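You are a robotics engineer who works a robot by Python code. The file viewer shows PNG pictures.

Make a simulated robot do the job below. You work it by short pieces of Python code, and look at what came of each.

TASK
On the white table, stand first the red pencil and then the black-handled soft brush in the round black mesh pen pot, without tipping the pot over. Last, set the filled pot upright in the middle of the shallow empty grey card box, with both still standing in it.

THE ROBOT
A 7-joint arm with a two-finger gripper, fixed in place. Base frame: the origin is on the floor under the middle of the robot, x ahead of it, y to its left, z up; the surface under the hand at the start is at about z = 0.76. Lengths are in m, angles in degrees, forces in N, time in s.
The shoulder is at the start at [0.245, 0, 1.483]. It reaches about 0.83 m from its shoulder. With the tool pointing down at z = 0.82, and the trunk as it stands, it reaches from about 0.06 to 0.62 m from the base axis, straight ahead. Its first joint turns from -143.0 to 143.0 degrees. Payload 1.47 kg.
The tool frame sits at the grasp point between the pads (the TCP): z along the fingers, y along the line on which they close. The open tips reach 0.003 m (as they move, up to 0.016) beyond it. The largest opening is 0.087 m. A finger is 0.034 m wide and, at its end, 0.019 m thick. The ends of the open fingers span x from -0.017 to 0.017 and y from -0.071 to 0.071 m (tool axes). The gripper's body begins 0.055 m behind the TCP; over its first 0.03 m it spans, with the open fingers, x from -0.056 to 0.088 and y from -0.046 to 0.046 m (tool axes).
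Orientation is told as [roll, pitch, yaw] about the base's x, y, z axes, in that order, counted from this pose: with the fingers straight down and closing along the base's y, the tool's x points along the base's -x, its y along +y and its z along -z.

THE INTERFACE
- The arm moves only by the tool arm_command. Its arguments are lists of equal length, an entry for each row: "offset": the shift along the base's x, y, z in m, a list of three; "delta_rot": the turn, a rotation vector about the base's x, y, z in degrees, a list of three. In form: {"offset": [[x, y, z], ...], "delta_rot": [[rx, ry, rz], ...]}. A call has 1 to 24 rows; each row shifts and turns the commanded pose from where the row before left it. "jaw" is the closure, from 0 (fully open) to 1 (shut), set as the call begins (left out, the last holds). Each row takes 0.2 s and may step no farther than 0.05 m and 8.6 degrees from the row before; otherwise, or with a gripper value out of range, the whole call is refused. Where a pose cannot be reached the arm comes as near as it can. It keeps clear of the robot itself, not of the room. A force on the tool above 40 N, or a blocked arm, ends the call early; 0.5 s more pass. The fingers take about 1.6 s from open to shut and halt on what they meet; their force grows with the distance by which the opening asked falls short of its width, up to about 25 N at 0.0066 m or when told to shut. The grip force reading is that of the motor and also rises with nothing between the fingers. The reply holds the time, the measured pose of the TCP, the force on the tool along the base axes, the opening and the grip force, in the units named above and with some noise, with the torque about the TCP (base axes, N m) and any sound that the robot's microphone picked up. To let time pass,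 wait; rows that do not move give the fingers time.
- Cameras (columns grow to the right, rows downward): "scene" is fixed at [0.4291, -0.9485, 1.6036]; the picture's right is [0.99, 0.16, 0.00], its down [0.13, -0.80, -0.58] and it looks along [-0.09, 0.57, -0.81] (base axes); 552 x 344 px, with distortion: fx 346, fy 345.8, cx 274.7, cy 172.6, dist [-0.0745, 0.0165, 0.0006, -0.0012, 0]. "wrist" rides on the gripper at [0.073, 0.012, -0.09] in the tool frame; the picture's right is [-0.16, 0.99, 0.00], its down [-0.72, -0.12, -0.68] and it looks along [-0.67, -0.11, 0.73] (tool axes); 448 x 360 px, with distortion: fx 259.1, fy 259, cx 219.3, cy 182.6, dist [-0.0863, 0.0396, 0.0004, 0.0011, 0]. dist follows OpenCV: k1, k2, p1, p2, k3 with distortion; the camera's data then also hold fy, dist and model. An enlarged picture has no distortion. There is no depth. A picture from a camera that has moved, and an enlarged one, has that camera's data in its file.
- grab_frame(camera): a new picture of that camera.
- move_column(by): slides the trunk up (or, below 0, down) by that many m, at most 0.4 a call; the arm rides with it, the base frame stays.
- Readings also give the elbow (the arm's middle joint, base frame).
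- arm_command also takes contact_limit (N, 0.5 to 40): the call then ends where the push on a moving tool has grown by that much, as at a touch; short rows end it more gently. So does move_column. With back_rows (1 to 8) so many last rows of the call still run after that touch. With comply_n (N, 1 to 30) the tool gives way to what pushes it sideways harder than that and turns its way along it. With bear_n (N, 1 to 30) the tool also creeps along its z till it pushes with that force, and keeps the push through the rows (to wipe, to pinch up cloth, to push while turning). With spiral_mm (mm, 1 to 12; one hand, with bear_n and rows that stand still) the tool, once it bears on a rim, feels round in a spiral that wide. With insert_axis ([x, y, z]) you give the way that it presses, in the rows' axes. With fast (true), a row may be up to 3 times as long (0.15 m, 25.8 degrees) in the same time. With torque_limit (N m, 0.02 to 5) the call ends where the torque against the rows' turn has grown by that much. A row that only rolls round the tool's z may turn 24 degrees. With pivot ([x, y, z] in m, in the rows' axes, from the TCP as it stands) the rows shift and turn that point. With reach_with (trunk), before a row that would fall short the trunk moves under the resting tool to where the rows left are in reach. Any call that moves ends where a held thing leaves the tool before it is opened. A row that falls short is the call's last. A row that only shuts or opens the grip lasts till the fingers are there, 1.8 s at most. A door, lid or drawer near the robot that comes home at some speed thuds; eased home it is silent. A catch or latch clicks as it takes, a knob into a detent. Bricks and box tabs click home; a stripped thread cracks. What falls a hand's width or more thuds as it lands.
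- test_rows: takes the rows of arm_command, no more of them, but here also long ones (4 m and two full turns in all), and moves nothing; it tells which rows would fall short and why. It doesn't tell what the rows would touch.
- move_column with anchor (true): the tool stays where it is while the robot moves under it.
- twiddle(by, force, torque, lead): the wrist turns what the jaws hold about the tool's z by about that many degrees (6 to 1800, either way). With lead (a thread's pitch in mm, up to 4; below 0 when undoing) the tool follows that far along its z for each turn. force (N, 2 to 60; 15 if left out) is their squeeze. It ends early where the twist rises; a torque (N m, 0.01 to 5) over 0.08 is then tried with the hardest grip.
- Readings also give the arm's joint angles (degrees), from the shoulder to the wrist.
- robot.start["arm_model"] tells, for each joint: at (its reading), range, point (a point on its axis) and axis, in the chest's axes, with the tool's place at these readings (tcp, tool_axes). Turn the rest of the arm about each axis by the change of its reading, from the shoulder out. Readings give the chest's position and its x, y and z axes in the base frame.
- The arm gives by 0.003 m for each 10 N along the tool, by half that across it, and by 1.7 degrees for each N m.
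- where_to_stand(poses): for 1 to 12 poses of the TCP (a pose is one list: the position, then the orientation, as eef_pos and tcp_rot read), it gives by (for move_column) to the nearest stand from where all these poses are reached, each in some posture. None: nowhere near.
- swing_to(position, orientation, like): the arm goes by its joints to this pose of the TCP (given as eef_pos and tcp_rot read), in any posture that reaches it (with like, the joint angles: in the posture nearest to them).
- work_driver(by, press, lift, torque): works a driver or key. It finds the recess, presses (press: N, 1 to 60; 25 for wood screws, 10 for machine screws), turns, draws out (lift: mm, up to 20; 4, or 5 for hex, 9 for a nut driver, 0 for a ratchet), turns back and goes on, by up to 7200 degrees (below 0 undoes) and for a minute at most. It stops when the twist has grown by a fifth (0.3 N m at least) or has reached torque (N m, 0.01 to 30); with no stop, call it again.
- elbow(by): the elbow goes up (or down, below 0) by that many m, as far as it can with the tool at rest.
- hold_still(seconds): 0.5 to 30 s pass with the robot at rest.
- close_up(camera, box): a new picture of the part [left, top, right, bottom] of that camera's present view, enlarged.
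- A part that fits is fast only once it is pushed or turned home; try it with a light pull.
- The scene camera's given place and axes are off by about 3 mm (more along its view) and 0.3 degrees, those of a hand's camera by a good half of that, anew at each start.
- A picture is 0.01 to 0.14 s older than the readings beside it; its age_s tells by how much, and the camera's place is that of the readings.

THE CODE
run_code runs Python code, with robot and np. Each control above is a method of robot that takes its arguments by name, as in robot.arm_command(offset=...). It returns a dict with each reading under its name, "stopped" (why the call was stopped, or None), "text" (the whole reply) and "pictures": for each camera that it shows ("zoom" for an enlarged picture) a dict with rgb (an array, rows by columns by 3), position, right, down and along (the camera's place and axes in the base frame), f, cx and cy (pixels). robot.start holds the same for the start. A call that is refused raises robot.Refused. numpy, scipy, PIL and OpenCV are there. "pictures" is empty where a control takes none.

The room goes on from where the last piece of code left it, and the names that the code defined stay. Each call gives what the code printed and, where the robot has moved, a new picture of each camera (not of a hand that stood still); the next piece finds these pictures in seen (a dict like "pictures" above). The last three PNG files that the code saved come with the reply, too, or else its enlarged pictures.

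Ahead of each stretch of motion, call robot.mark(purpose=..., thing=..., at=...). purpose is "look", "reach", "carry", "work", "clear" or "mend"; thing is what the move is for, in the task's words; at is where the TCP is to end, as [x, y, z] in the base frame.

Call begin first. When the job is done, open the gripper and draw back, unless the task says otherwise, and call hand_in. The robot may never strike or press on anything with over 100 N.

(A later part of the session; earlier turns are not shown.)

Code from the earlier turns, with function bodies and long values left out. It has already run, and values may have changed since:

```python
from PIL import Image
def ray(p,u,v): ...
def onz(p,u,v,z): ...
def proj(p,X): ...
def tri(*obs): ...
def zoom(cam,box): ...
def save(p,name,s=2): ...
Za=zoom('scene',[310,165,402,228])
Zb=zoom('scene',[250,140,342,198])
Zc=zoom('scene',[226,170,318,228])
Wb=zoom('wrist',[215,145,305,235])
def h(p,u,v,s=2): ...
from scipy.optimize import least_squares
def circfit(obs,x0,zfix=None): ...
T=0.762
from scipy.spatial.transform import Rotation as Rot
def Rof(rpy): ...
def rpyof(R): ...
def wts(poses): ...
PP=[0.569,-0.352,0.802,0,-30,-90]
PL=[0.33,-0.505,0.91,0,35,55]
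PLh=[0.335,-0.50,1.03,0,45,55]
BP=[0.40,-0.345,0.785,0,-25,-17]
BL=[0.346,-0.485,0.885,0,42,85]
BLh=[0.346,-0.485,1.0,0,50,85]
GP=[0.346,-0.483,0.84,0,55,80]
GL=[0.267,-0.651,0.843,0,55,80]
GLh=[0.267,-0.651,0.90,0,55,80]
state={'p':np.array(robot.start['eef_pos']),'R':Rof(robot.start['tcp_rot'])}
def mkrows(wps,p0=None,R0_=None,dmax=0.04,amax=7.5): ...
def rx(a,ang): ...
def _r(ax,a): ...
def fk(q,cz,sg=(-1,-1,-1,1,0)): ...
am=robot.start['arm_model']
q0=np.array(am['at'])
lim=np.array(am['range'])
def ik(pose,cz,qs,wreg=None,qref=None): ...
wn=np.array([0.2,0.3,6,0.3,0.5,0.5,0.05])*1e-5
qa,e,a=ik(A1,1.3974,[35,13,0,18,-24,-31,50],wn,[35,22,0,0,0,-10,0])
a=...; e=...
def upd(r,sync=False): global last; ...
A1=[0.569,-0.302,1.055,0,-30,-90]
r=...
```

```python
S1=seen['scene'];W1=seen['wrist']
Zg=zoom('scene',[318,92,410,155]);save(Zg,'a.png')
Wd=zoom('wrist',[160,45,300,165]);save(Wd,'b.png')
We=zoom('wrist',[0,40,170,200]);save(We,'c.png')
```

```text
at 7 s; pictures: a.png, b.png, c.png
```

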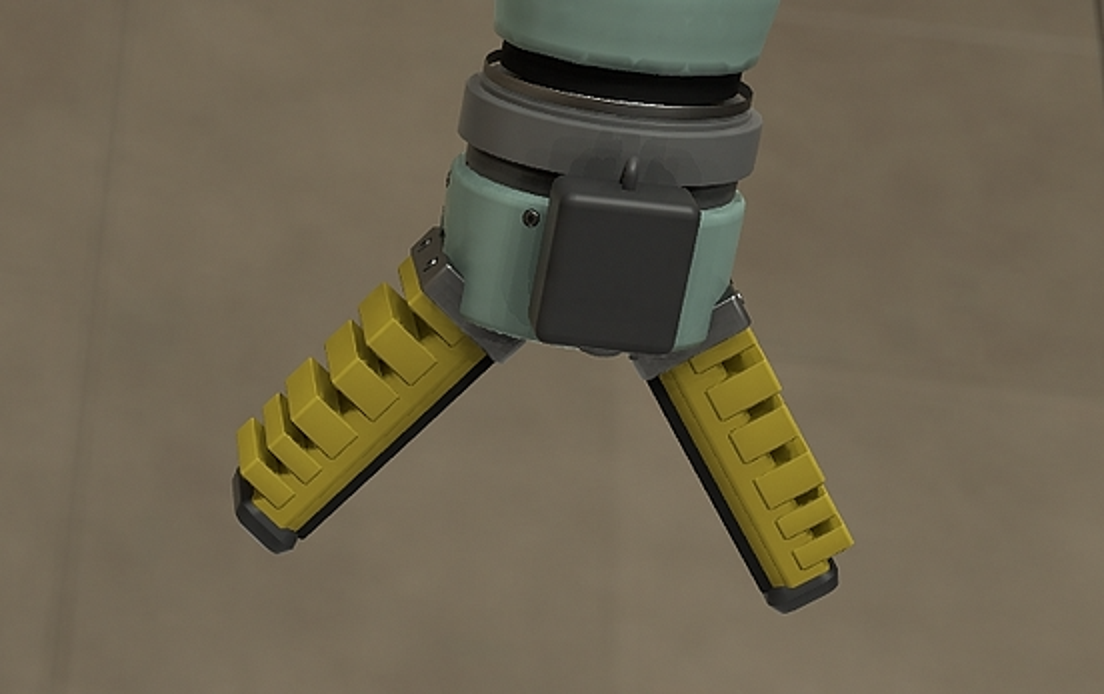

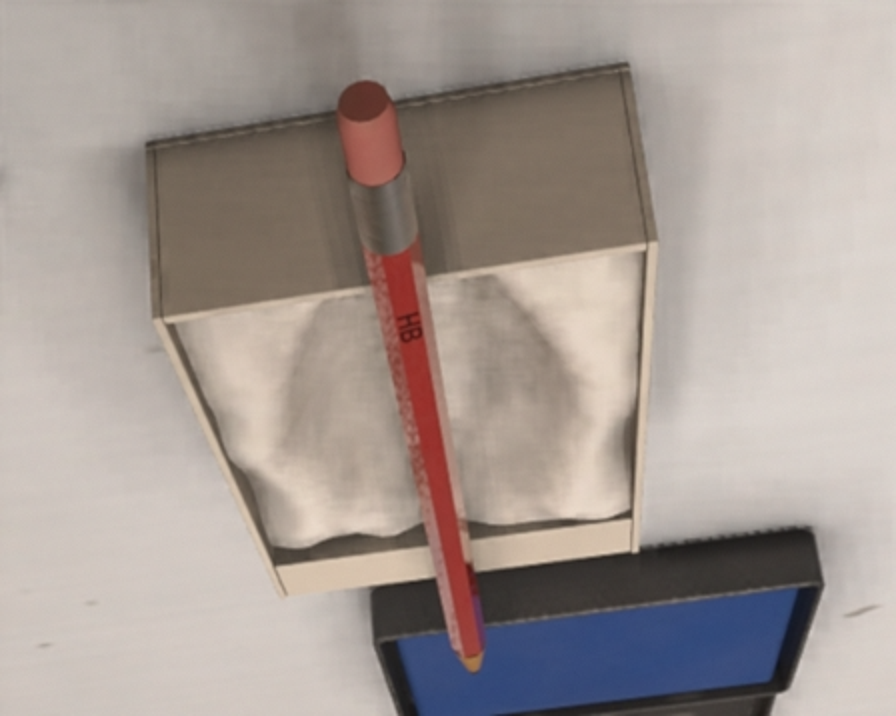

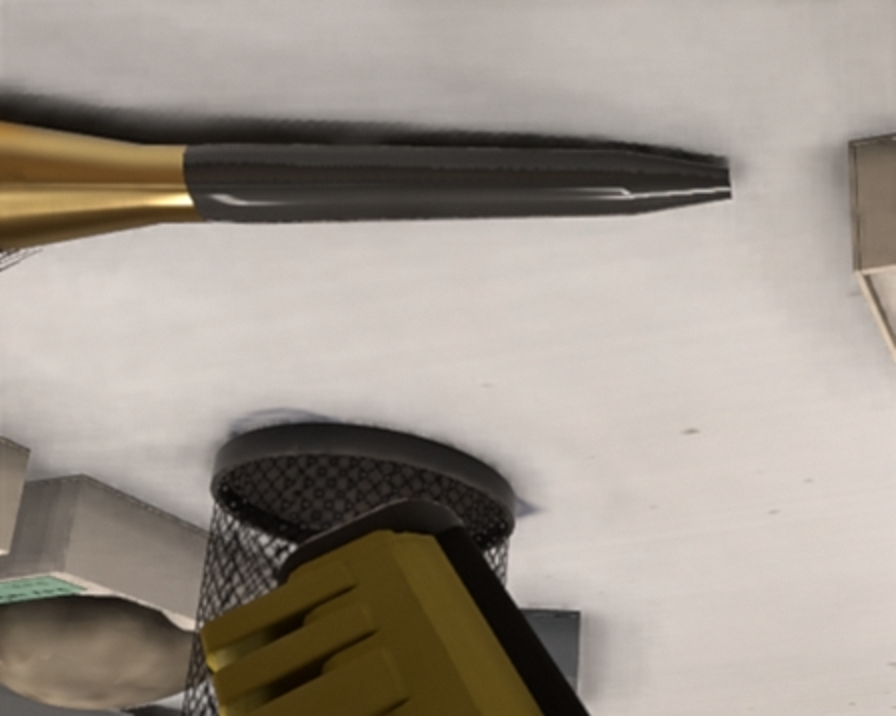

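```python
Pc=np.array(last['eef_pos']);Rc=Rof(last['tcp_rot'])
def ontool(p,u,v,xt,P=None,R=None):
    P=Pc if P is None else P;R=Rc if R is None else R
    o,d=ray(p,u,v);o=R.T@(o-P);d=R.T@d
    return o+d*(xt-o[0])/d[0]
for n,a in dict(Lin_tip=(302,539),Lin_base=(493,360),Ltip=(290,551),Ltip_out=(236,510),Rin_tip=(766,591),Rin_base=(648,381),Rtip=(780,611),Rtip_out=(836,590),Rrib=(852,546)).items():
    print(n,ontool(*h(Zg,*a),-0.014))
print('box',[ontool(*h(Zg,*a),-0.056) for a in[(535,340),(675,352),(565,195),(698,205)]])
print('eraser end',tri(h(Za,548,57),h(Wd,363,101)))
print('ferrule/body top',tri(h(Za,545,119),h(Wd,392,254)))
print('HB',tri(h(Za,549,173),h(Wd,410,327)))
print('box corners',tri(h(Za,401,169),h(Wd,153,320)),tri(h(Za,684,205),h(Wd,657,241)),tri(h(Za,386,481),h(Wd,285,596)),tri(h(Za,682,522),h(Wd,638,552)))
print('box bottom', onz(*h(Wd,146,143),T), onz(*h(Wd,629,63),T))
print('brush end',tri(h(Zb,984,536),h(Wb,404,546),h(We,731,184)))
print('ferrule/handle',tri(h(Zb,619,373),h(Wb,490,342),h(We,194,184)))
print('speck',tri(h(Zc,1007,526),h(We,690,431)))
```

```text
Lin_tip [-0.014  -0.0568 -0.0011]
Lin_base [-0.014  -0.0183 -0.0521]
Ltip [-0.014  -0.0592  0.0024]
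Ltip_out [-0.014  -0.0741 -0.0067]
Rin_tip [-0.014   0.0576 -0.0015]
Rin_base [-0.014   0.0192 -0.0512]
Rtip [-0.014   0.062   0.0032]
Rtip_out [-0.014   0.0742 -0.0039]
Rrib [-0.014   0.0755 -0.0156]
box [array([-0.056 , -0.0154, -0.0693]), array([-0.056 ,  0.0165, -0.0701]), array([-0.056 , -0.0148, -0.1036]), array([-0.056 ,  0.0149, -0.1046])]
eraser end (array([ 0.5688, -0.3336,  0.7964]), [0.0001536132945179144, 0.00015361329451764796])
ferrule/body top (array([ 0.5684, -0.3565,  0.7997]), [0.0003508311729328195, 0.0003508311729329323])
HB (array([ 0.5693, -0.3731,  0.7992]), [0.00018951276994442188, 0.00018951276994433057])
box corners (array([ 0.5326, -0.3727,  0.7918]), [2.217525924981291e-05, 2.2175259249955654e-05]) (array([ 0.605 , -0.3726,  0.7919]), [0.0006378615047896657, 0.0006378615047895267]) (array([ 0.5332, -0.4666,  0.7911]), [3.607541104823361e-05, 3.6075411048283447e-05]) (array([ 0.6049, -0.4671,  0.7918]), [0.0005246370240519728, 0.0005246370240521679])
box bottom [ 0.533  -0.3714  0.762 ] [ 0.6043 -0.3716  0.762 ]
brush end (array([ 0.507 , -0.3756,  0.7655]), [0.0008965871237299194, 0.0016569364125491686, 0.00127354497966883])
ferrule/handle (array([ 0.4147, -0.3464,  0.773 ]), [0.001541685552420853, 0.002892816298305064, 0.0023353894060869126])
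speck (array([ 0.4528, -0.4774,  0.7596]), [0.00017779869321262208, 0.00017779869321268496])
at 7 s; pictures: none, as the robot has not moved
```

```python
def go(wps,jaw=None,dmax=0.04,amax=7.5,test=True,**kw):
    o,r_,p,R=mkrows(wps,dmax=dmax,amax=amax)
    if test:
        t=robot.test_rows(offset=o,delta_rot=r_)
        if 'would fall short' in t and 'row' in str(t['would fall short']):
            print('NOT RUN',t['text']);return None
    a=dict(offset=o,delta_rot=r_,**kw)
    if jaw is not None:a['jaw']=jaw
    r=robot.arm_command(**a);state['p']=p;state['R']=R
    return upd(r)
def ease(p0,p1,n):
    s=(1-np.cos(np.pi*np.arange(1,n+1)/n))/2
    return [np.array(p0)+(np.array(p1)-np.array(p0))*k for k in s]
G=[0.5688,-0.350,0.7992]
r=go([(p,[0,-30,-90]) for p in ease(state['p'],G,8)],jaw=0.72)
Wf=zoom('wrist',[130,40,330,240]);save(Wf,'a.png')
Zh=zoom('scene',[310,140,402,215]);save(Zh,'b.png')
```

```text
time_s: 8.9
eef_pos: [0.5721, -0.3493, 0.8001]
tcp_rot: [0.2, -30.0, -90.5]
ft_force: [0.5, -0.8, 0.0]
moment: [0.02, -0.01, -0.04]
finger_gap: 0.0262
grip_force: 4.5
joint angles: [35.0, 12.6, 0.0, 16.0, -24.2, -28.0, 54.2]
elbow: [0.447, -0.1417, 0.9808]
joints allow a turn about the tool's z of: [120.0, -230.0]
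trunk travel left (down, up): [-0.603, 0.637]
chest position: [0.0004, -0.0007, 1.228]
chest axes: [[1.0, 0.0, 0.0001], [0.0, 1.0, -0.0001], [-0.0001, 0.0001, 1.0]]
at 9 s; pictures: scene, wrist, a.png, b.png
```

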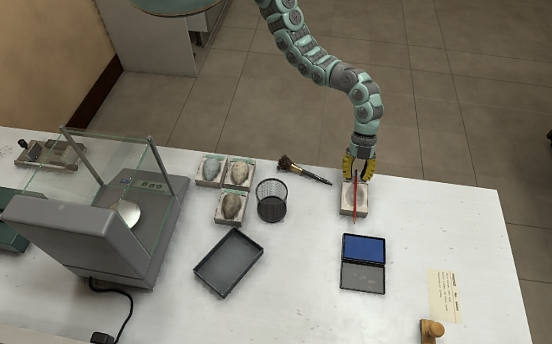

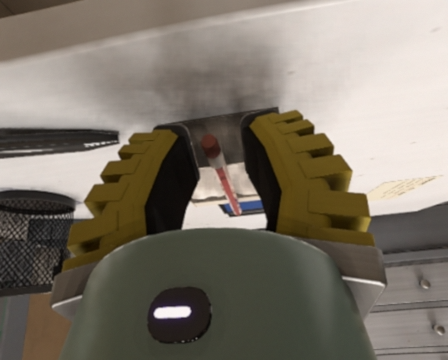

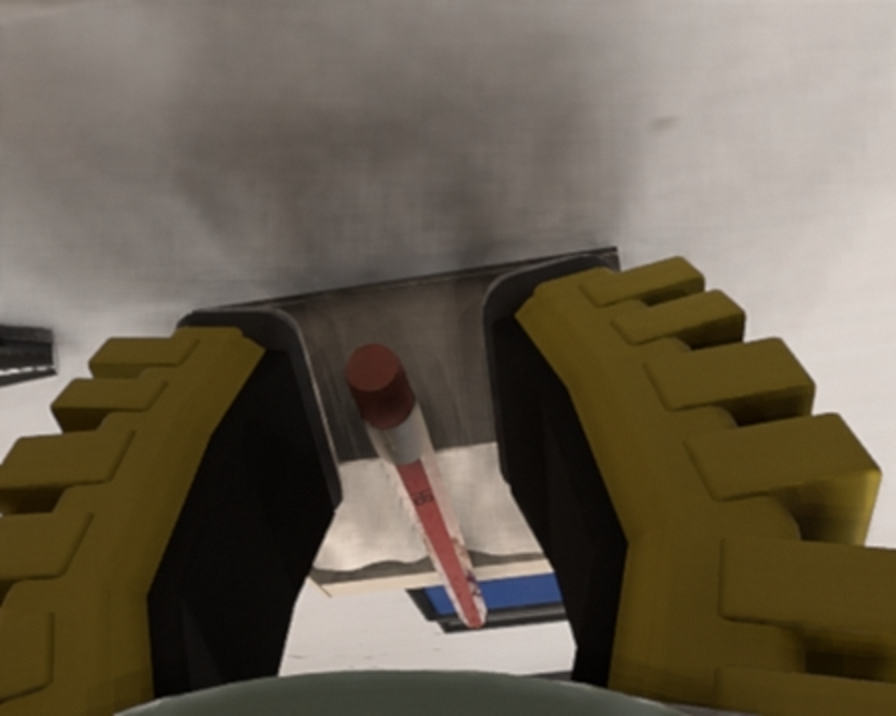

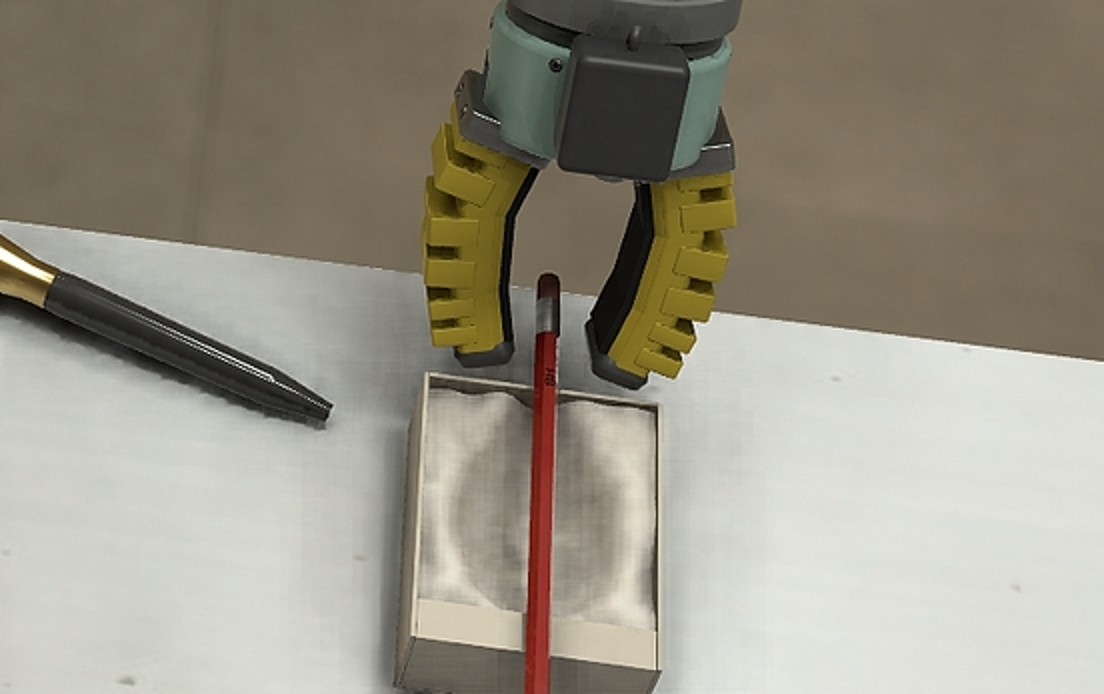

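```python
Pc=np.array(last['eef_pos']);Rc=Rof(last['tcp_rot'])
for n,a in dict(L0=(537,170),L1=(514,218),L2=(510,290),L3=(513,343),Ltip=(507,362),Ltipout=(456,358),R0=(648,186),R1=(653,236),R2=(634,300),R3=(608,350),Rtip=(594,368),Rtipout=(640,388),Rrib=(697,340)).items():
    print(n,ontool(*h(Zh,*a),-0.014))
for n,a in dict(L3=(264,348),L2=(208,440),L1=(149,596),R3=(516,316),R2=(568,385),R1=(626,543)).items():
    print('w',n,ontool(*h(Wf,*a),0.015))
X=tri(h(Zh,548,279),h(Wf,375,369));print(X,Rc.T@(X[0]-Pc))
X=tri(h(Zh,551,377),h(Wf,421,498));print(X,Rc.T@(X[0]-Pc))
print(tri(h(Zh,513,345),h(Wf,341,497)),tri(h(Zh,598,352),h(Wf,505,478)))
for X in (tri(h(Zh,513,345),h(Wf,341,497)),tri(h(Zh,598,352),h(Wf,505,478))): print(Rc.T@(X[0]-Pc))
```

```text
L0 [-0.014  -0.0173 -0.0516]
L1 [-0.014  -0.0213 -0.0353]
L2 [-0.014  -0.0184 -0.0115]
L3 [-0.014  -0.0145  0.006 ]
Ltip [-0.014  -0.0152  0.0126]
Ltipout [-0.014  -0.0307  0.0136]
R0 [-0.014   0.0159 -0.051 ]
R1 [-0.014   0.0204 -0.0352]
R2 [-0.014   0.0188 -0.0136]
R3 [-0.014   0.0142  0.0041]
Rtip [-0.014   0.0112  0.0107]
Rtipout [-0.014   0.0261  0.0154]
Rrib [-0.014   0.0398 -0.0032]
w L3 [ 0.015  -0.0163  0.0043]
w L2 [ 0.015  -0.0205 -0.0131]
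w L1 [ 0.015  -0.0222 -0.0357]
w R3 [0.015  0.0145 0.0037]
w R2 [ 0.015   0.0187 -0.0116]
w R1 [ 0.015   0.0206 -0.0357]
(array([ 0.5694, -0.3336,  0.7961]), [0.0007339901366566136, 0.0007339901366566374]) [ 0.0156 -0.0029 -0.0044]
(array([ 0.5699, -0.3731,  0.7989]), [5.080051044697949e-06, 5.080051044809814e-06]) [-0.02   -0.002   0.0129]
(array([ 0.5585, -0.364 ,  0.8002]), [0.0007099458310423393, 0.0007099458310424064]) (array([ 0.5834, -0.3629,  0.801 ]), [0.00029185088047811985, 0.0002918508804784286])
[-0.0129 -0.0135  0.0072]
[-0.0121  0.0114  0.006 ]
at 9 s; pictures: none, as the robot has not moved
```

```python
r=upd(robot.arm_command(offset=[[-0.0025,0,-0.0015]]+[[0,0,0]]*4,delta_rot=[[0,0,0]]*5,jaw=1.0))
state['p']=state['p']+np.array([-0.0025,0,-0.0015])
Wf2=zoom('wrist',[130,40,330,240]);save(Wf2,'a.png')
Zh2=zoom('scene',[310,140,402,230]);save(Zh2,'b.png')
```

```text
time_s: 9.9
eef_pos: [0.5687, -0.3495, 0.7997]
tcp_rot: [-0.1, -30.0, -90.3]
ft_force: [0.0, 0.4, 1.7]
mean force: [-0.08, 0.3, 0.73]
moment: [-0.06, -0.02, 0.06]
finger_gap: 0.0005
grip_force: 23.3
joint angles: [34.9, 12.4, 0.1, 16.1, -24.3, -28.0, 54.1]
elbow: [0.4437, -0.1408, 0.9775]
joints allow a turn about the tool's z of: [120.0, -230.0]
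trunk travel left (down, up): [-0.603, 0.637]
chest position: [0.0004, -0.0006, 1.2281]
chest axes: [[1.0, 0.0, 0.0002], [0.0, 1.0, 0.0], [-0.0002, 0.0, 1.0]]
at 10 s; pictures: scene, wrist, a.png, b.png
```

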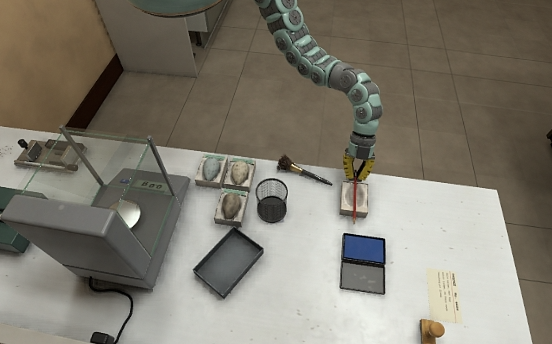

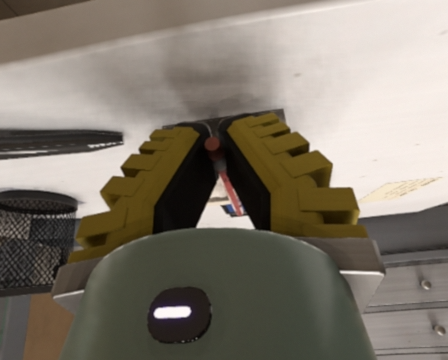

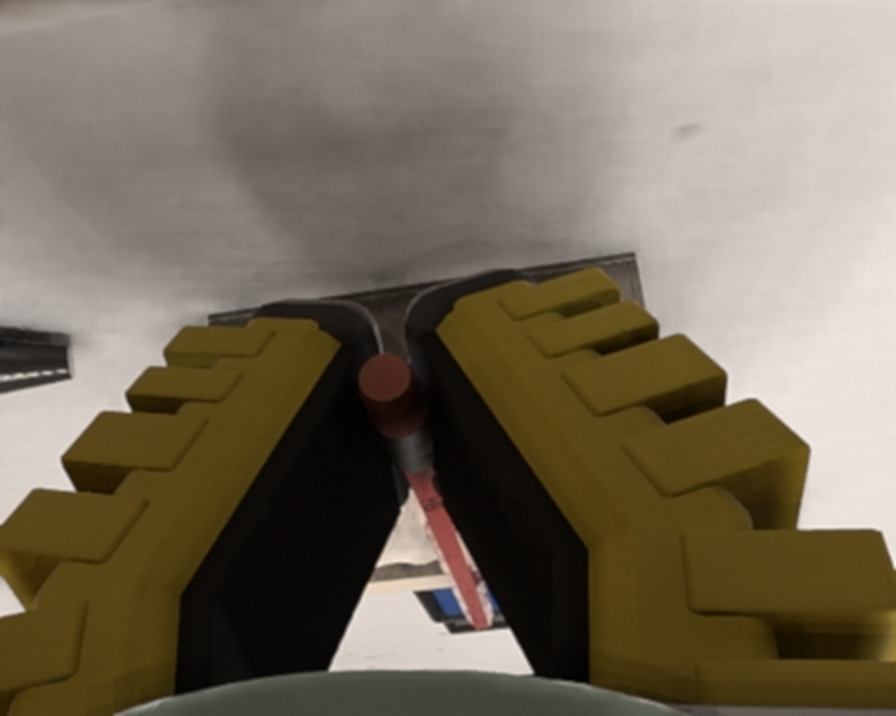

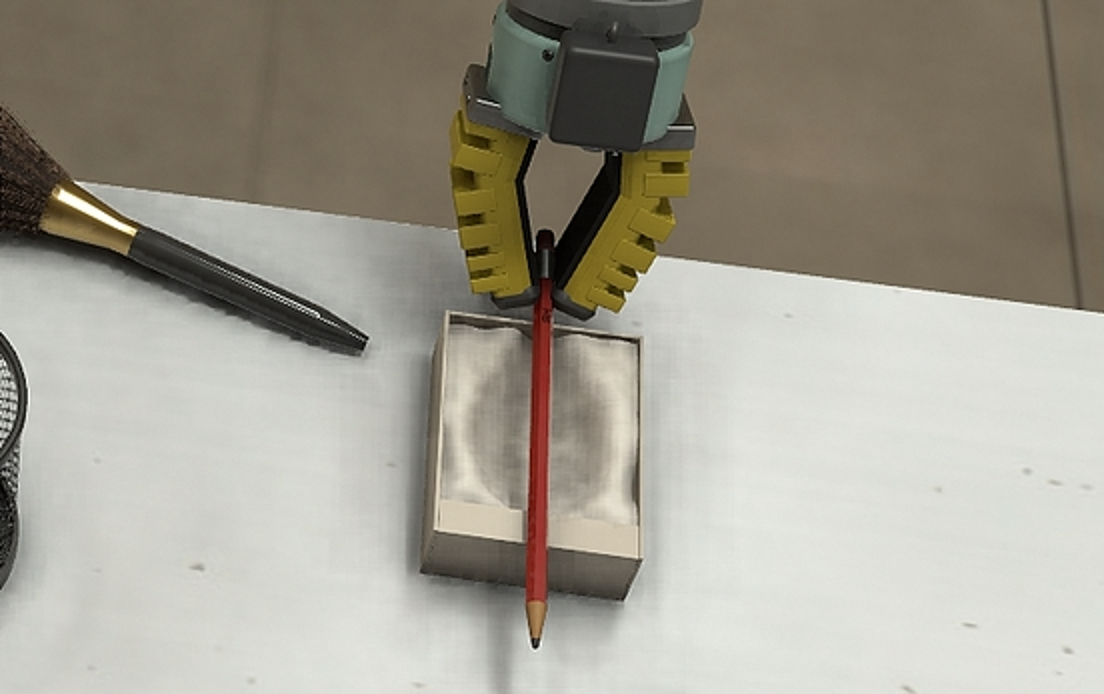

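```python
robot.mark(purpose='carry',thing='red pencil',at=[0.305,-0.507,0.90])
p0=state['p'].copy()
r=go([(p0+np.array([0,0.001,0.006]),[0,-30,-90]),(p0+np.array([0,0.002,0.02]),[0,-30,-90]),(p0+np.array([-0.002,0.002,0.04]),[0,-30,-90])])
Wf3=zoom('wrist',[130,40,330,240]);save(Wf3,'a.png')
Zh3=zoom('scene',[310,140,402,230]);save(Zh3,'b.png')
```

```text
time_s: 11.0
eef_pos: [0.5649, -0.3472, 0.8384]
tcp_rot: [0.0, -29.9, -90.3]
ft_force: [-0.3, -0.3, -0.1]
moment: [0.03, 0.0, 0.0]
finger_gap: 0.0
grip_force: 23.0
joint angles: [34.3, 12.1, 0.5, 19.3, -23.6, -31.6, 49.6]
elbow: [0.4449, -0.1405, 0.9915]
joints allow a turn about the tool's z of: [120.0, -230.0]
trunk travel left (down, up): [-0.603, 0.637]
chest position: [0.0004, -0.0006, 1.228]
chest axes: [[1.0, 0.0, 0.0001], [0.0, 1.0, 0.0], [-0.0001, 0.0, 1.0]]
at 11 s; pictures: scene, wrist, a.png, b.png
```

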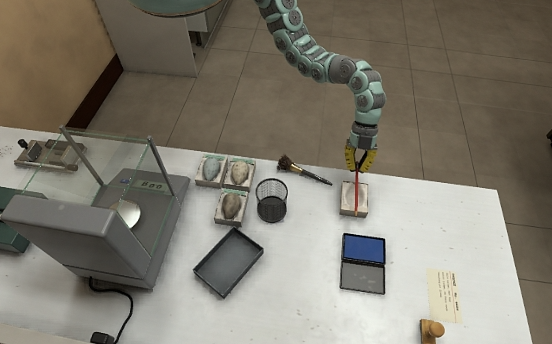

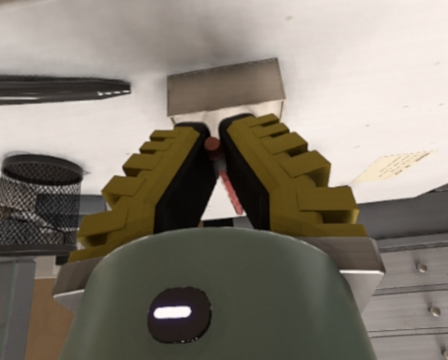

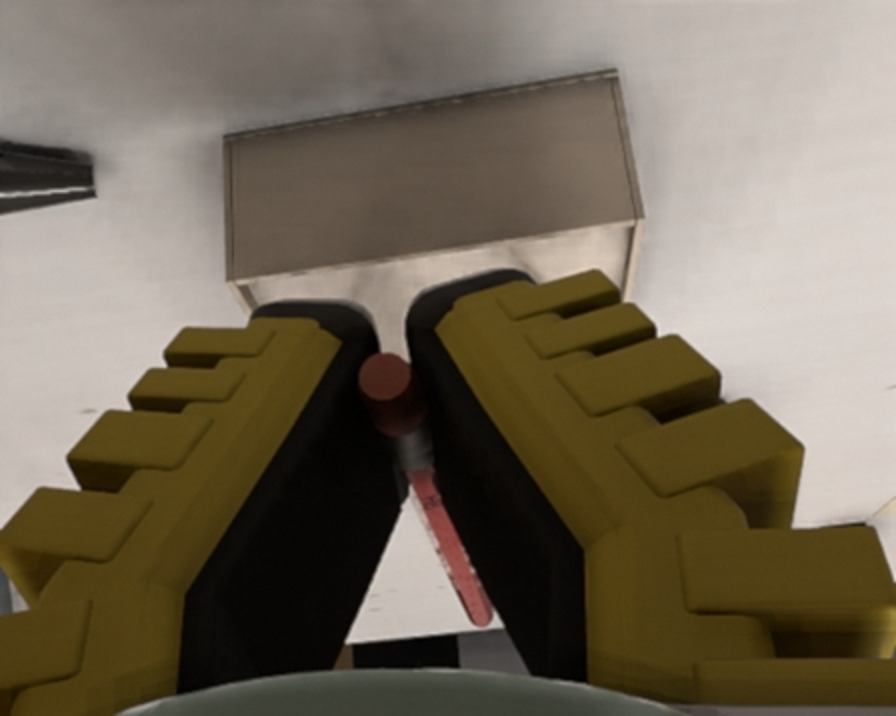

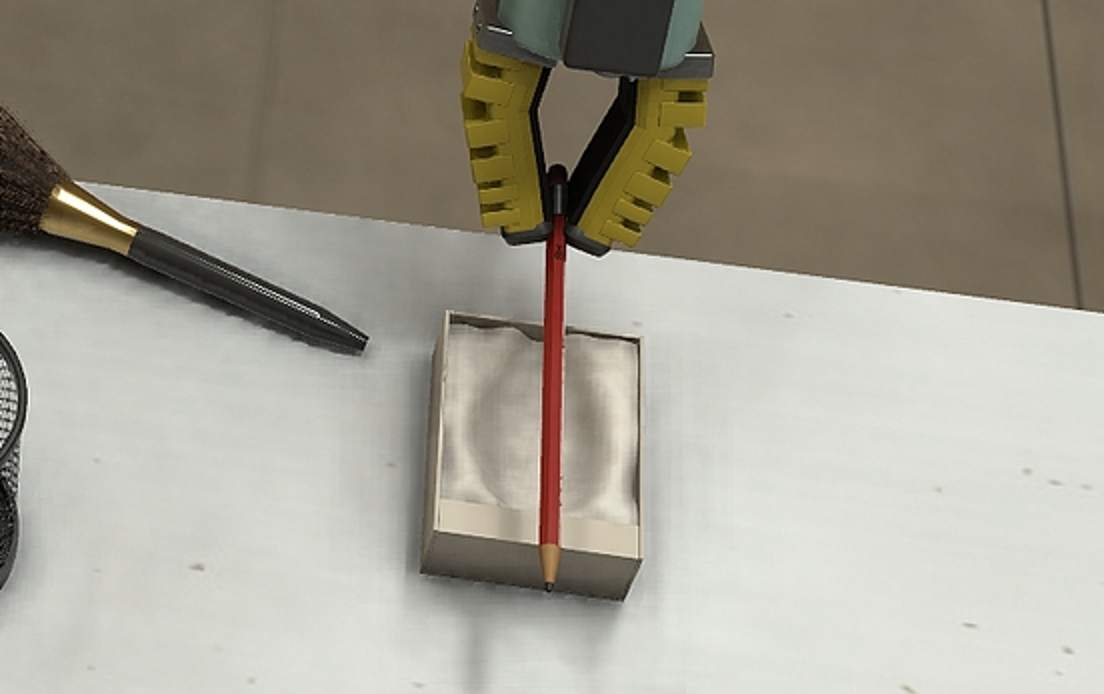

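```python
Rg=Rof([-0.1,-30,-90.3]);Pg=np.array([0.5687,-0.3495,0.7997])
tipT=Rg.T@(np.array([0.5688,-0.5098,0.7955])-Pg);endT=Rg.T@(np.array([0.5688,-0.3333,0.796])-Pg)
print(tipT,endT)
POT=np.array([0.3464,-0.483]);CZ=1.228
def u(a):return np.array([np.cos(np.radians(a)),np.sin(np.radians(a))])
def pose_for(pt,ptT,rpy): return np.array(pt)-Rof(rpy)@ptT
def sm(s): return s*s*(3-2*s)
PSI=35
rp1=[0,48,PSI]
P1=pose_for([*(POT+0.004*u(PSI)),0.882],tipT,rp1);print(P1)
p0=state['p'].copy();N=22;path=[]
for i in range(1,N+1):
    s=i/N;k=0.5*s+0.5*sm(s)
    xy=p0[:2]+(P1[:2]-p0[:2])*sm(s);z=p0[2]+(P1[2]-p0[2])*(1-(1-s)**1.8)
    path.append((np.array([*xy,z]),[0,-30+78*k,-90+(PSI+90)*k]))
q=np.array(last['joint angles'])
for p,rp in path:
    q,e,a=ik([*p,*rp],CZ,q);print(p,np.round(rp),'tip',p+Rof(rp)@tipT,q.round(0),round(e,4))
o,r_,_,_=mkrows(path,dmax=0.05,amax=8.5);print(len(o))
print(robot.test_rows(offset=o[:24],delta_rot=r_[:24])['text'])
```

```text
[-0.1367  0.0011  0.0838] [ 0.0159  0.     -0.0049]
[ 0.3264 -0.4984  1.0397]
[ 0.5629 -0.3489  0.8539] [  0. -28. -87.] tip [ 0.5729 -0.5086  0.8441] [ 36.  12.   0.  21. -21. -33.  43.] 0.0
[ 0.5588 -0.3515  0.8695] [  0. -26. -83.] tip [ 0.5797 -0.5096  0.8529] [ 39.  12.   0.  22. -18. -35.  37.] 0.0
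[ 0.5522 -0.3556  0.8845] [  0. -23. -78.] tip [ 0.5854 -0.5106  0.86  ] [ 42.  13.   0.  22. -14. -37.  30.] 0.0
[ 0.5436 -0.3611  0.8989] [  0. -20. -73.] tip [ 0.59   -0.5109  0.8656] [ 45.  14.   0.  23. -10. -38.  22.] 0.0
[ 0.533  -0.3678  0.9127] [  0. -16. -68.] tip [ 0.593  -0.5102  0.8699] [ 59.  15. -12.  22. -25. -39.   8.] 0.0
[ 0.5209 -0.3755  0.9258] [  0. -12. -62.] tip [ 0.5939 -0.508   0.8729] [ 73.  16. -21.  19. -35. -39.  -1.] 0.0
[ 0.5074 -0.384   0.9383] [  0.  -8. -55.] tip [ 0.5924 -0.5043  0.875 ] [ 87.  18. -27.  16. -34. -39.  -4.] 0.0
[ 0.4928 -0.3932  0.9501] [  0.  -4. -48.] tip [ 0.588  -0.4991  0.8763] [ 95.  22. -28.  12. -23. -39.  -5.] 0.0
[ 0.4774 -0.4029  0.9613] [  0.   0. -42.] tip [ 0.5802 -0.4927  0.8771] [ 94.  25. -25.   9. -12. -39. -10.] 0.0
[ 0.4615 -0.413   0.9718] [  0.   5. -35.] tip [ 0.5688 -0.4856  0.8774] [ 90.  28. -20.   7.  -6. -39. -18.] 0.0
[ 0.4453 -0.4232  0.9817] [  0.   9. -28.] tip [ 0.554  -0.4785  0.8775] [ 82.  30. -14.   5.  -5. -39. -29.] 0.0
[ 0.4292 -0.4334  0.9908] [  0.  13. -20.] tip [ 0.5359 -0.472   0.8776] [ 69.  32.  -5.   2.  -8. -38. -42.] 0.0
[ 0.4132 -0.4435  0.9993] [  0.  18. -13.] tip [ 0.5152 -0.4666  0.8777] [ 63.  33.  -1.   1. -14. -37. -52.] 0.0032
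[ 0.3979 -0.4532  1.007 ] [ 0. 22. -7.] tip [ 0.4925 -0.4629  0.8779] [ 63.  33.  -1.   1. -19. -37. -60.] 0.005
[ 0.3833 -0.4624  1.014 ] [ 0. 26.  0.] tip [ 0.4688 -0.4611  0.8783] [ 63.  33.  -1.   1. -24. -37. -68.] 0.0049
[ 0.3698 -0.4709  1.0202] [ 0. 30.  7.] tip [ 0.4451 -0.4612  0.8789] [ 63.  33.  -2.   0. -29. -37. -74.] 0.0032
[ 0.3576 -0.4786  1.0256] [ 0. 34. 13.] tip [ 0.4223 -0.4631  0.8797] [ 63.  33.  -2.   0. -33. -36. -80.] 0.0001
[ 0.3471 -0.4853  1.0303] [ 0. 38. 18.] tip [ 0.4013 -0.4663  0.8806] [ 81.  34. -14.  -1. -31. -36. -78.] 0.0
[ 0.3384 -0.4907  1.0341] [ 0. 41. 23.] tip [ 0.383  -0.4703  0.8814] [ 90.  34. -21.  -1. -31. -35. -79.] 0.0
[ 0.3319 -0.4949  1.037 ] [ 0. 44. 28.] tip [ 0.368  -0.4746  0.882 ] [ 98.  35. -26.  -2. -32. -34. -80.] 0.0
[ 0.3278 -0.4975  1.0389] [ 0. 46. 32.] tip [ 0.3567 -0.4782  0.8823] [103.  35. -30.  -2. -32. -33. -81.] 0.0
[ 0.3264 -0.4984  1.0397] [ 0. 48. 35.] tip [ 0.3497 -0.4807  0.882 ] [108.  35. -33.  -2. -33. -33. -81.] 0.0
22
would fall short: row 13, 14, 15 (row 13: the arm can't take that pose from this posture; short by 0.008 m and 3.0 degrees; another posture of the arm reaches the last pose; with reach_with the robot looks for a place from which the rows are in reach)
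at 11 s; pictures: scene, wrist
```

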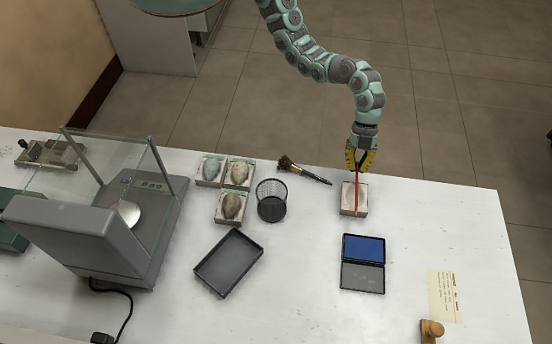

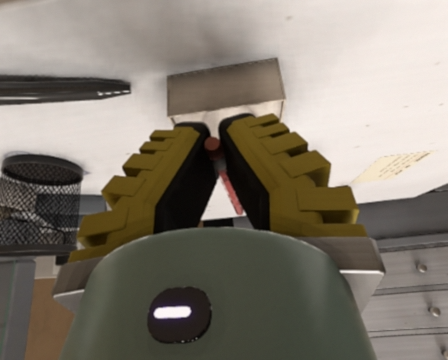

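```python
qc=np.array(last['joint angles'])
def nice(pose,cz,q4=15):
    az=-np.degrees(np.arctan2(pose[1],pose[0]-.245))
    return ik(pose,cz,[az,18,0,q4,0,-25,np.clip(-az-pose[5],-170,170)],wn,[az,22,0,0,0,-10,0])
for PSI in (30,40,50):
  for tau in (45,52,58):
    P1=pose_for([*(POT+0.004*u(PSI)),0.882],tipT,[0,tau,PSI]); q,e,a=nice([*P1,0,tau,PSI],CZ);print(PSI,tau,P1,q.round(0),round(e,4))
  P2=pose_for([*(POT+0.030*u(PSI)),0.767],tipT,[0,30,PSI]); q,e,a=nice([*P2,0,30,PSI],CZ);print('  end',P2,q.round(0),round(e,4))
PSI=40;rp1=[0,52,PSI];P1=pose_for([*(POT+0.004*u(PSI)),0.882],tipT,rp1);q1,e,a=nice([*P1,*rp1],CZ)
for s in np.linspace(0,1,13):
    q=qc+(q1-qc)*s;p,R,pts=fk(q,CZ);print(round(s,2),p,rpyof(R).round(0),'tip',p+R@tipT)
```

```text
30 45 [ 0.318  -0.5007  1.0379] [  60.   24.    0.   13.  -50.  -38. -115.] 0.0
30 52 [ 0.3347 -0.491   1.0413] [  55.   23.    0.   13.  -57.  -37. -112.] 0.0
30 58 [ 0.3492 -0.4826  1.0423] [  51.   23.    0.   12.  -63.  -37. -109.] 0.0
  end [ 0.3067 -0.5072  0.9079] [  69.   22.    0.   10.  -30.  -33. -105.] 0.0
40 45 [ 0.3215 -0.5053  1.0379] [  60.   22.    0.   16.  -48.  -37. -127.] 0.0
40 52 [ 0.3363 -0.4929  1.0413] [  55.   20.    0.   17.  -56.  -37. -125.] 0.0
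40 58 [ 0.3491 -0.4822  1.0423] [  51.   19.    0.   17.  -62.  -36. -123.] 0.0
  end [ 0.3115 -0.5137  0.9079] [  69.   21.    0.   12.  -28.  -33. -116.] 0.0
50 45 [ 0.3257 -0.5093  1.0379] [  61.   20.    0.   19.  -44.  -37. -137.] 0.0
50 52 [ 0.3381 -0.4945  1.0413] [  56.   18.    0.   21.  -52.  -36. -137.] 0.0
50 58 [ 0.3489 -0.4817  1.0423] [  52.   17.    1.   21.  -58.  -35. -135.] 0.0
  end [ 0.3173 -0.5193  0.9079] [  70.   19.    0.   14.  -26.  -32. -127.] 0.0
0.0 [ 0.5646 -0.3485  0.8387] [  0. -30. -90.] tip [ 0.565  -0.5088  0.8349]
0.08 [ 0.551  -0.3686  0.8538] [-10. -31. -76.] tip [ 0.5766 -0.5269  0.8524]
0.17 [ 0.536  -0.3876  0.8693] [-20. -28. -62.] tip [ 0.5851 -0.5402  0.8643]
0.25 [ 0.5198 -0.4053  0.8853] [-28. -23. -50.] tip [ 0.5892 -0.5491  0.8708]
0.33 [ 0.5024 -0.4217  0.9018] [-35. -16. -40.] tip [ 0.5877 -0.5542  0.8726]
0.42 [ 0.484  -0.4365  0.9185] [-39.  -7. -31.] tip [ 0.5798 -0.5559  0.8706]
0.5 [ 0.4647 -0.4498  0.9356] [-42.   3. -24.] tip [ 0.5647 -0.5542  0.8664]
0.58 [ 0.4445 -0.4614  0.9529] [-42.  13. -17.] tip [ 0.5425 -0.5494  0.8615]
0.67 [ 0.4237 -0.4713  0.9704] [-40.  23. -10.] tip [ 0.5135 -0.5414  0.8577]
0.75 [ 0.4023 -0.4794  0.9881] [-36.  33.  -2.] tip [ 0.4785 -0.5304  0.8565]
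0.83 [ 0.3805 -0.4857  1.0058] [-28.  42.   9.] tip [ 0.4385 -0.5163  0.8595]
0.92 [ 0.3585 -0.4902  1.0236] [-16.  48.  22.] tip [ 0.395  -0.4996  0.8677]
1.0 [ 0.3363 -0.4929  1.0413] [-0. 52. 40.] tip [ 0.3495 -0.4804  0.882 ]
at 11 s; pictures: none, as the robot has not moved
```

```python
PSI=36;rp1=[0,52,PSI];P1=pose_for([*(POT+0.004*u(PSI)),0.880],tipT,rp1);q1,e,a=nice([*P1,*rp1],CZ)
def jpath(qa,qb,cz,N,pa,pb,Ra,Rb,zf=None,mix=0.6):
    out=[]
    p_a,R_a,_=fk(qa,cz);p_b,R_b,_=fk(qb,cz)
    ea=Rot.from_matrix(Ra@R_a.T).as_rotvec();eb=Rot.from_matrix(Rb@R_b.T).as_rotvec()
    for i in range(1,N+1):
        t=i/N;s=(1-mix)*t+mix*sm(t)
        p,R,_=fk(qa+(qb-qa)*s,cz);p=p+(pa-p_a)*(1-s)+(pb-p_b)*s
        R=Rot.from_rotvec(ea*(1-s)+eb*s).as_matrix()@R
        if zf: p=zf(s,p,R)
        out.append((p,R))
    return out
def zf(s,p,R):
    want=0.836+(0.880-0.836)*min(1,sm(min(1,s/0.45)))+0.006*np.sin(np.pi*s)
    tz=(p+R@tipT)[2]; p=p.copy()
    if s<0.999:p[2]+=max(0,want-tz)
    return p
path=jpath(qc,q1,CZ,22,state['p'],P1,state['R'],Rof(rp1),zf)
o,r_,_,_=mkrows(path,dmax=0.05,amax=8.55);print(len(o),np.linalg.norm(r_,axis=1).max())
print([round((p+R@tipT)[2],3) for p,R in path])
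if len(o)<=24:
    r=go(path,dmax=0.05,amax=8.55)
```

```text
23 8.539217509178998
[np.float64(0.838), np.float64(0.844), np.float64(0.85), np.float64(0.856), np.float64(0.861), np.float64(0.865), np.float64(0.869), np.float64(0.877), np.float64(0.883), np.float64(0.886), np.float64(0.886), np.float64(0.886), np.float64(0.886), np.float64(0.885), np.float64(0.885), np.float64(0.884), np.float64(0.883), np.float64(0.882), np.float64(0.882), np.float64(0.881), np.float64(0.88), np.float64(0.88)]
time_s: 16.0
eef_pos: [0.3358, -0.4916, 1.0385]
tcp_rot: [-0.1, 51.9, 36.0]
ft_force: [0.4, -0.2, 0.0]
moment: [-0.01, 0.01, 0.0]
finger_gap: 0.0
grip_force: 22.4
joint angles: [16.6, 25.0, 27.9, 7.2, -36.9, -30.7, -113.3]
elbow: [0.4327, -0.2345, 1.1389]
joints allow a turn about the tool's z of: [290.0, -80.0]
trunk travel left (down, up): [-0.603, 0.637]
chest position: [-0.0003, -0.0001, 1.227]
chest axes: [[1.0, 0.0, -0.0002], [0.0, 1.0, 0.0001], [0.0002, -0.0001, 1.0]]
at 16 s; pictures: scene, wrist
```

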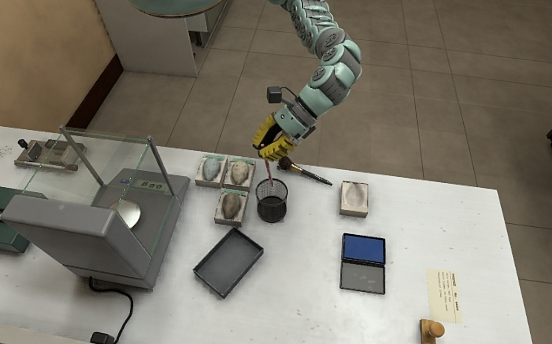

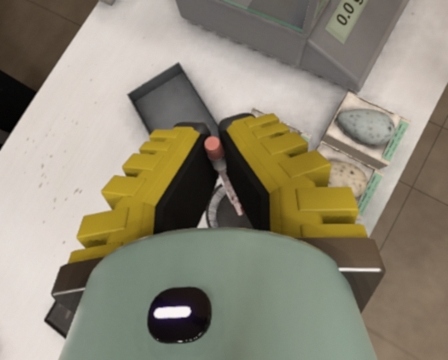

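```python
from PIL import ImageDraw
def overlay(p,name,pts=(),lines=(),s=2):
    im=Image.fromarray(p['rgb']);im=im.resize((im.width*s,im.height*s),Image.BICUBIC);d=ImageDraw.Draw(im)
    for L in lines:
        uv=(proj(p,np.array(L))+.5)*s-.5
        for a in uv: d.ellipse([a[0]-1,a[1]-1,a[0]+1,a[1]+1],fill=(0,255,0))
    for X in pts:
        a=(proj(p,np.array(X))[0]+.5)*s-.5;d.ellipse([a[0]-4,a[1]-4,a[0]+4,a[1]+4],outline=(0,255,255))
    im.save(name)
def circ(c,r,z,n=48): return [[c[0]+r*np.cos(t),c[1]+r*np.sin(t),z] for t in np.linspace(0,2*np.pi,n,endpoint=False)]
def cur(): return np.array(last['eef_pos']),Rof(last['tcp_rot'])
Pc,Rc=cur()
Zi=zoom('scene',[215,135,335,228]);Wi=zoom('wrist',[130,40,330,240])
for p,n in((Zi,'a.png'),(Wi,'b.png')): overlay(p,n,[Pc+Rc@tipT,Pc+Rc@endT],[circ(POT,0.041,0.8584)])
print(Pc+Rc@tipT)
```

```text
[ 0.3502 -0.48    0.8792]
at 16 s; pictures: a.png, b.png
```

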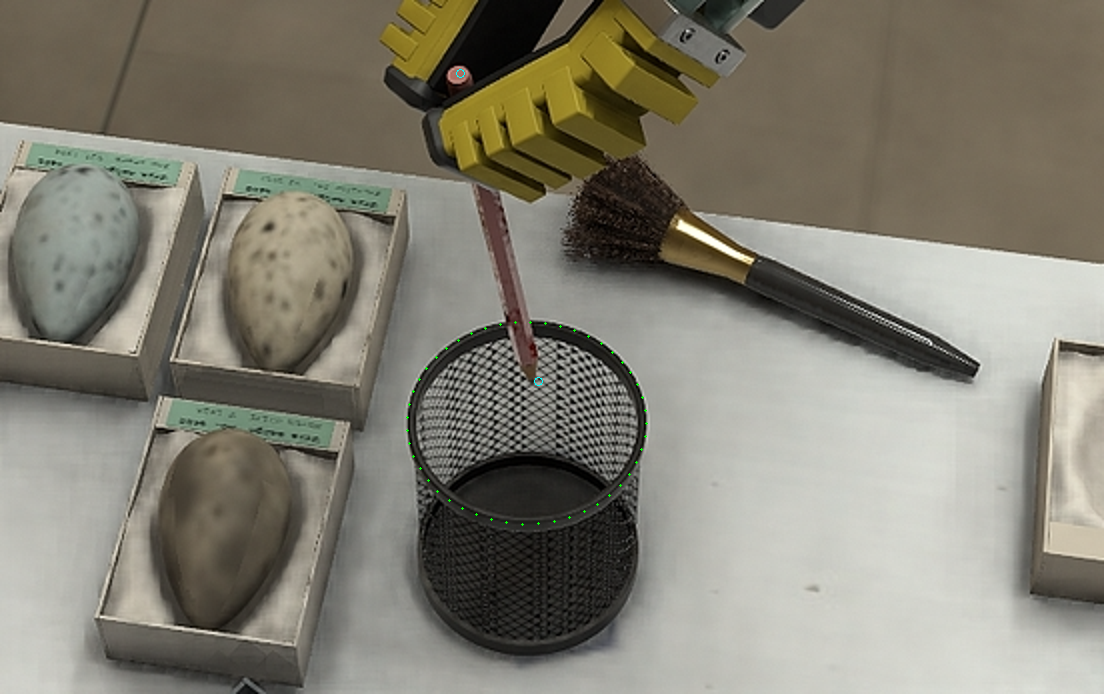

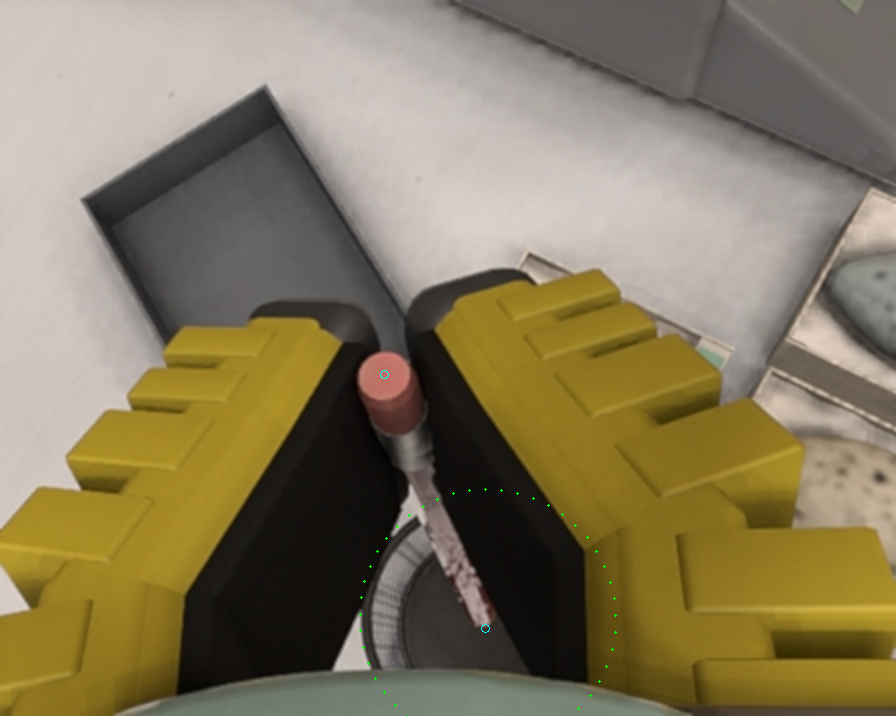

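```python
path=[];N=12
for i in range(1,N+1):
    s=sm(i/N)*0.7+0.3*(1-(1-i/N)**1.5)
    rp=[0,52-23*s,PSI];tp=[*(POT+(0.004+0.025*s)*u(PSI)),0.880+(0.7665-0.880)*s]
    path.append((pose_for(tp,tipT,rp),rp))
print(path[-1])
r=go(path)
Pc,Rc=cur();print(Pc+Rc@tipT)
Zi=zoom('scene',[215,135,335,228]);Wi=zoom('wrist',[130,40,330,240])
for p,n in((Zi,'a.png'),(Wi,'b.png')): overlay(p,n,[Pc+Rc@tipT,Pc+Rc@endT],[circ(POT,0.041,0.8584)])
```

```text
(array([ 0.3066, -0.5132,  0.9061]), [0, 29.0, 36])
time_s: 18.7
eef_pos: [0.3069, -0.5117, 0.9057]
tcp_rot: [-0.2, 29.3, 35.7]
ft_force: [-0.6, -0.6, 0.0]
moment: [0.0, 0.02, 0.0]
finger_gap: 0.0
grip_force: 23.5
joint angles: [40.8, 29.1, 20.1, -2.0, -26.2, -22.6, -109.2]
elbow: [0.3783, -0.2966, 1.1402]
joints allow a turn about the tool's z of: [280.0, -80.0]
trunk travel left (down, up): [-0.603, 0.637]
chest position: [-0.0001, -0.0002, 1.227]
chest axes: [[1.0, 0.0, 0.0], [0.0, 1.0, 0.0001], [0.0, -0.0001, 1.0]]
[ 0.37   -0.4654  0.7657]
at 19 s; pictures: scene, wrist, a.png, b.png
```

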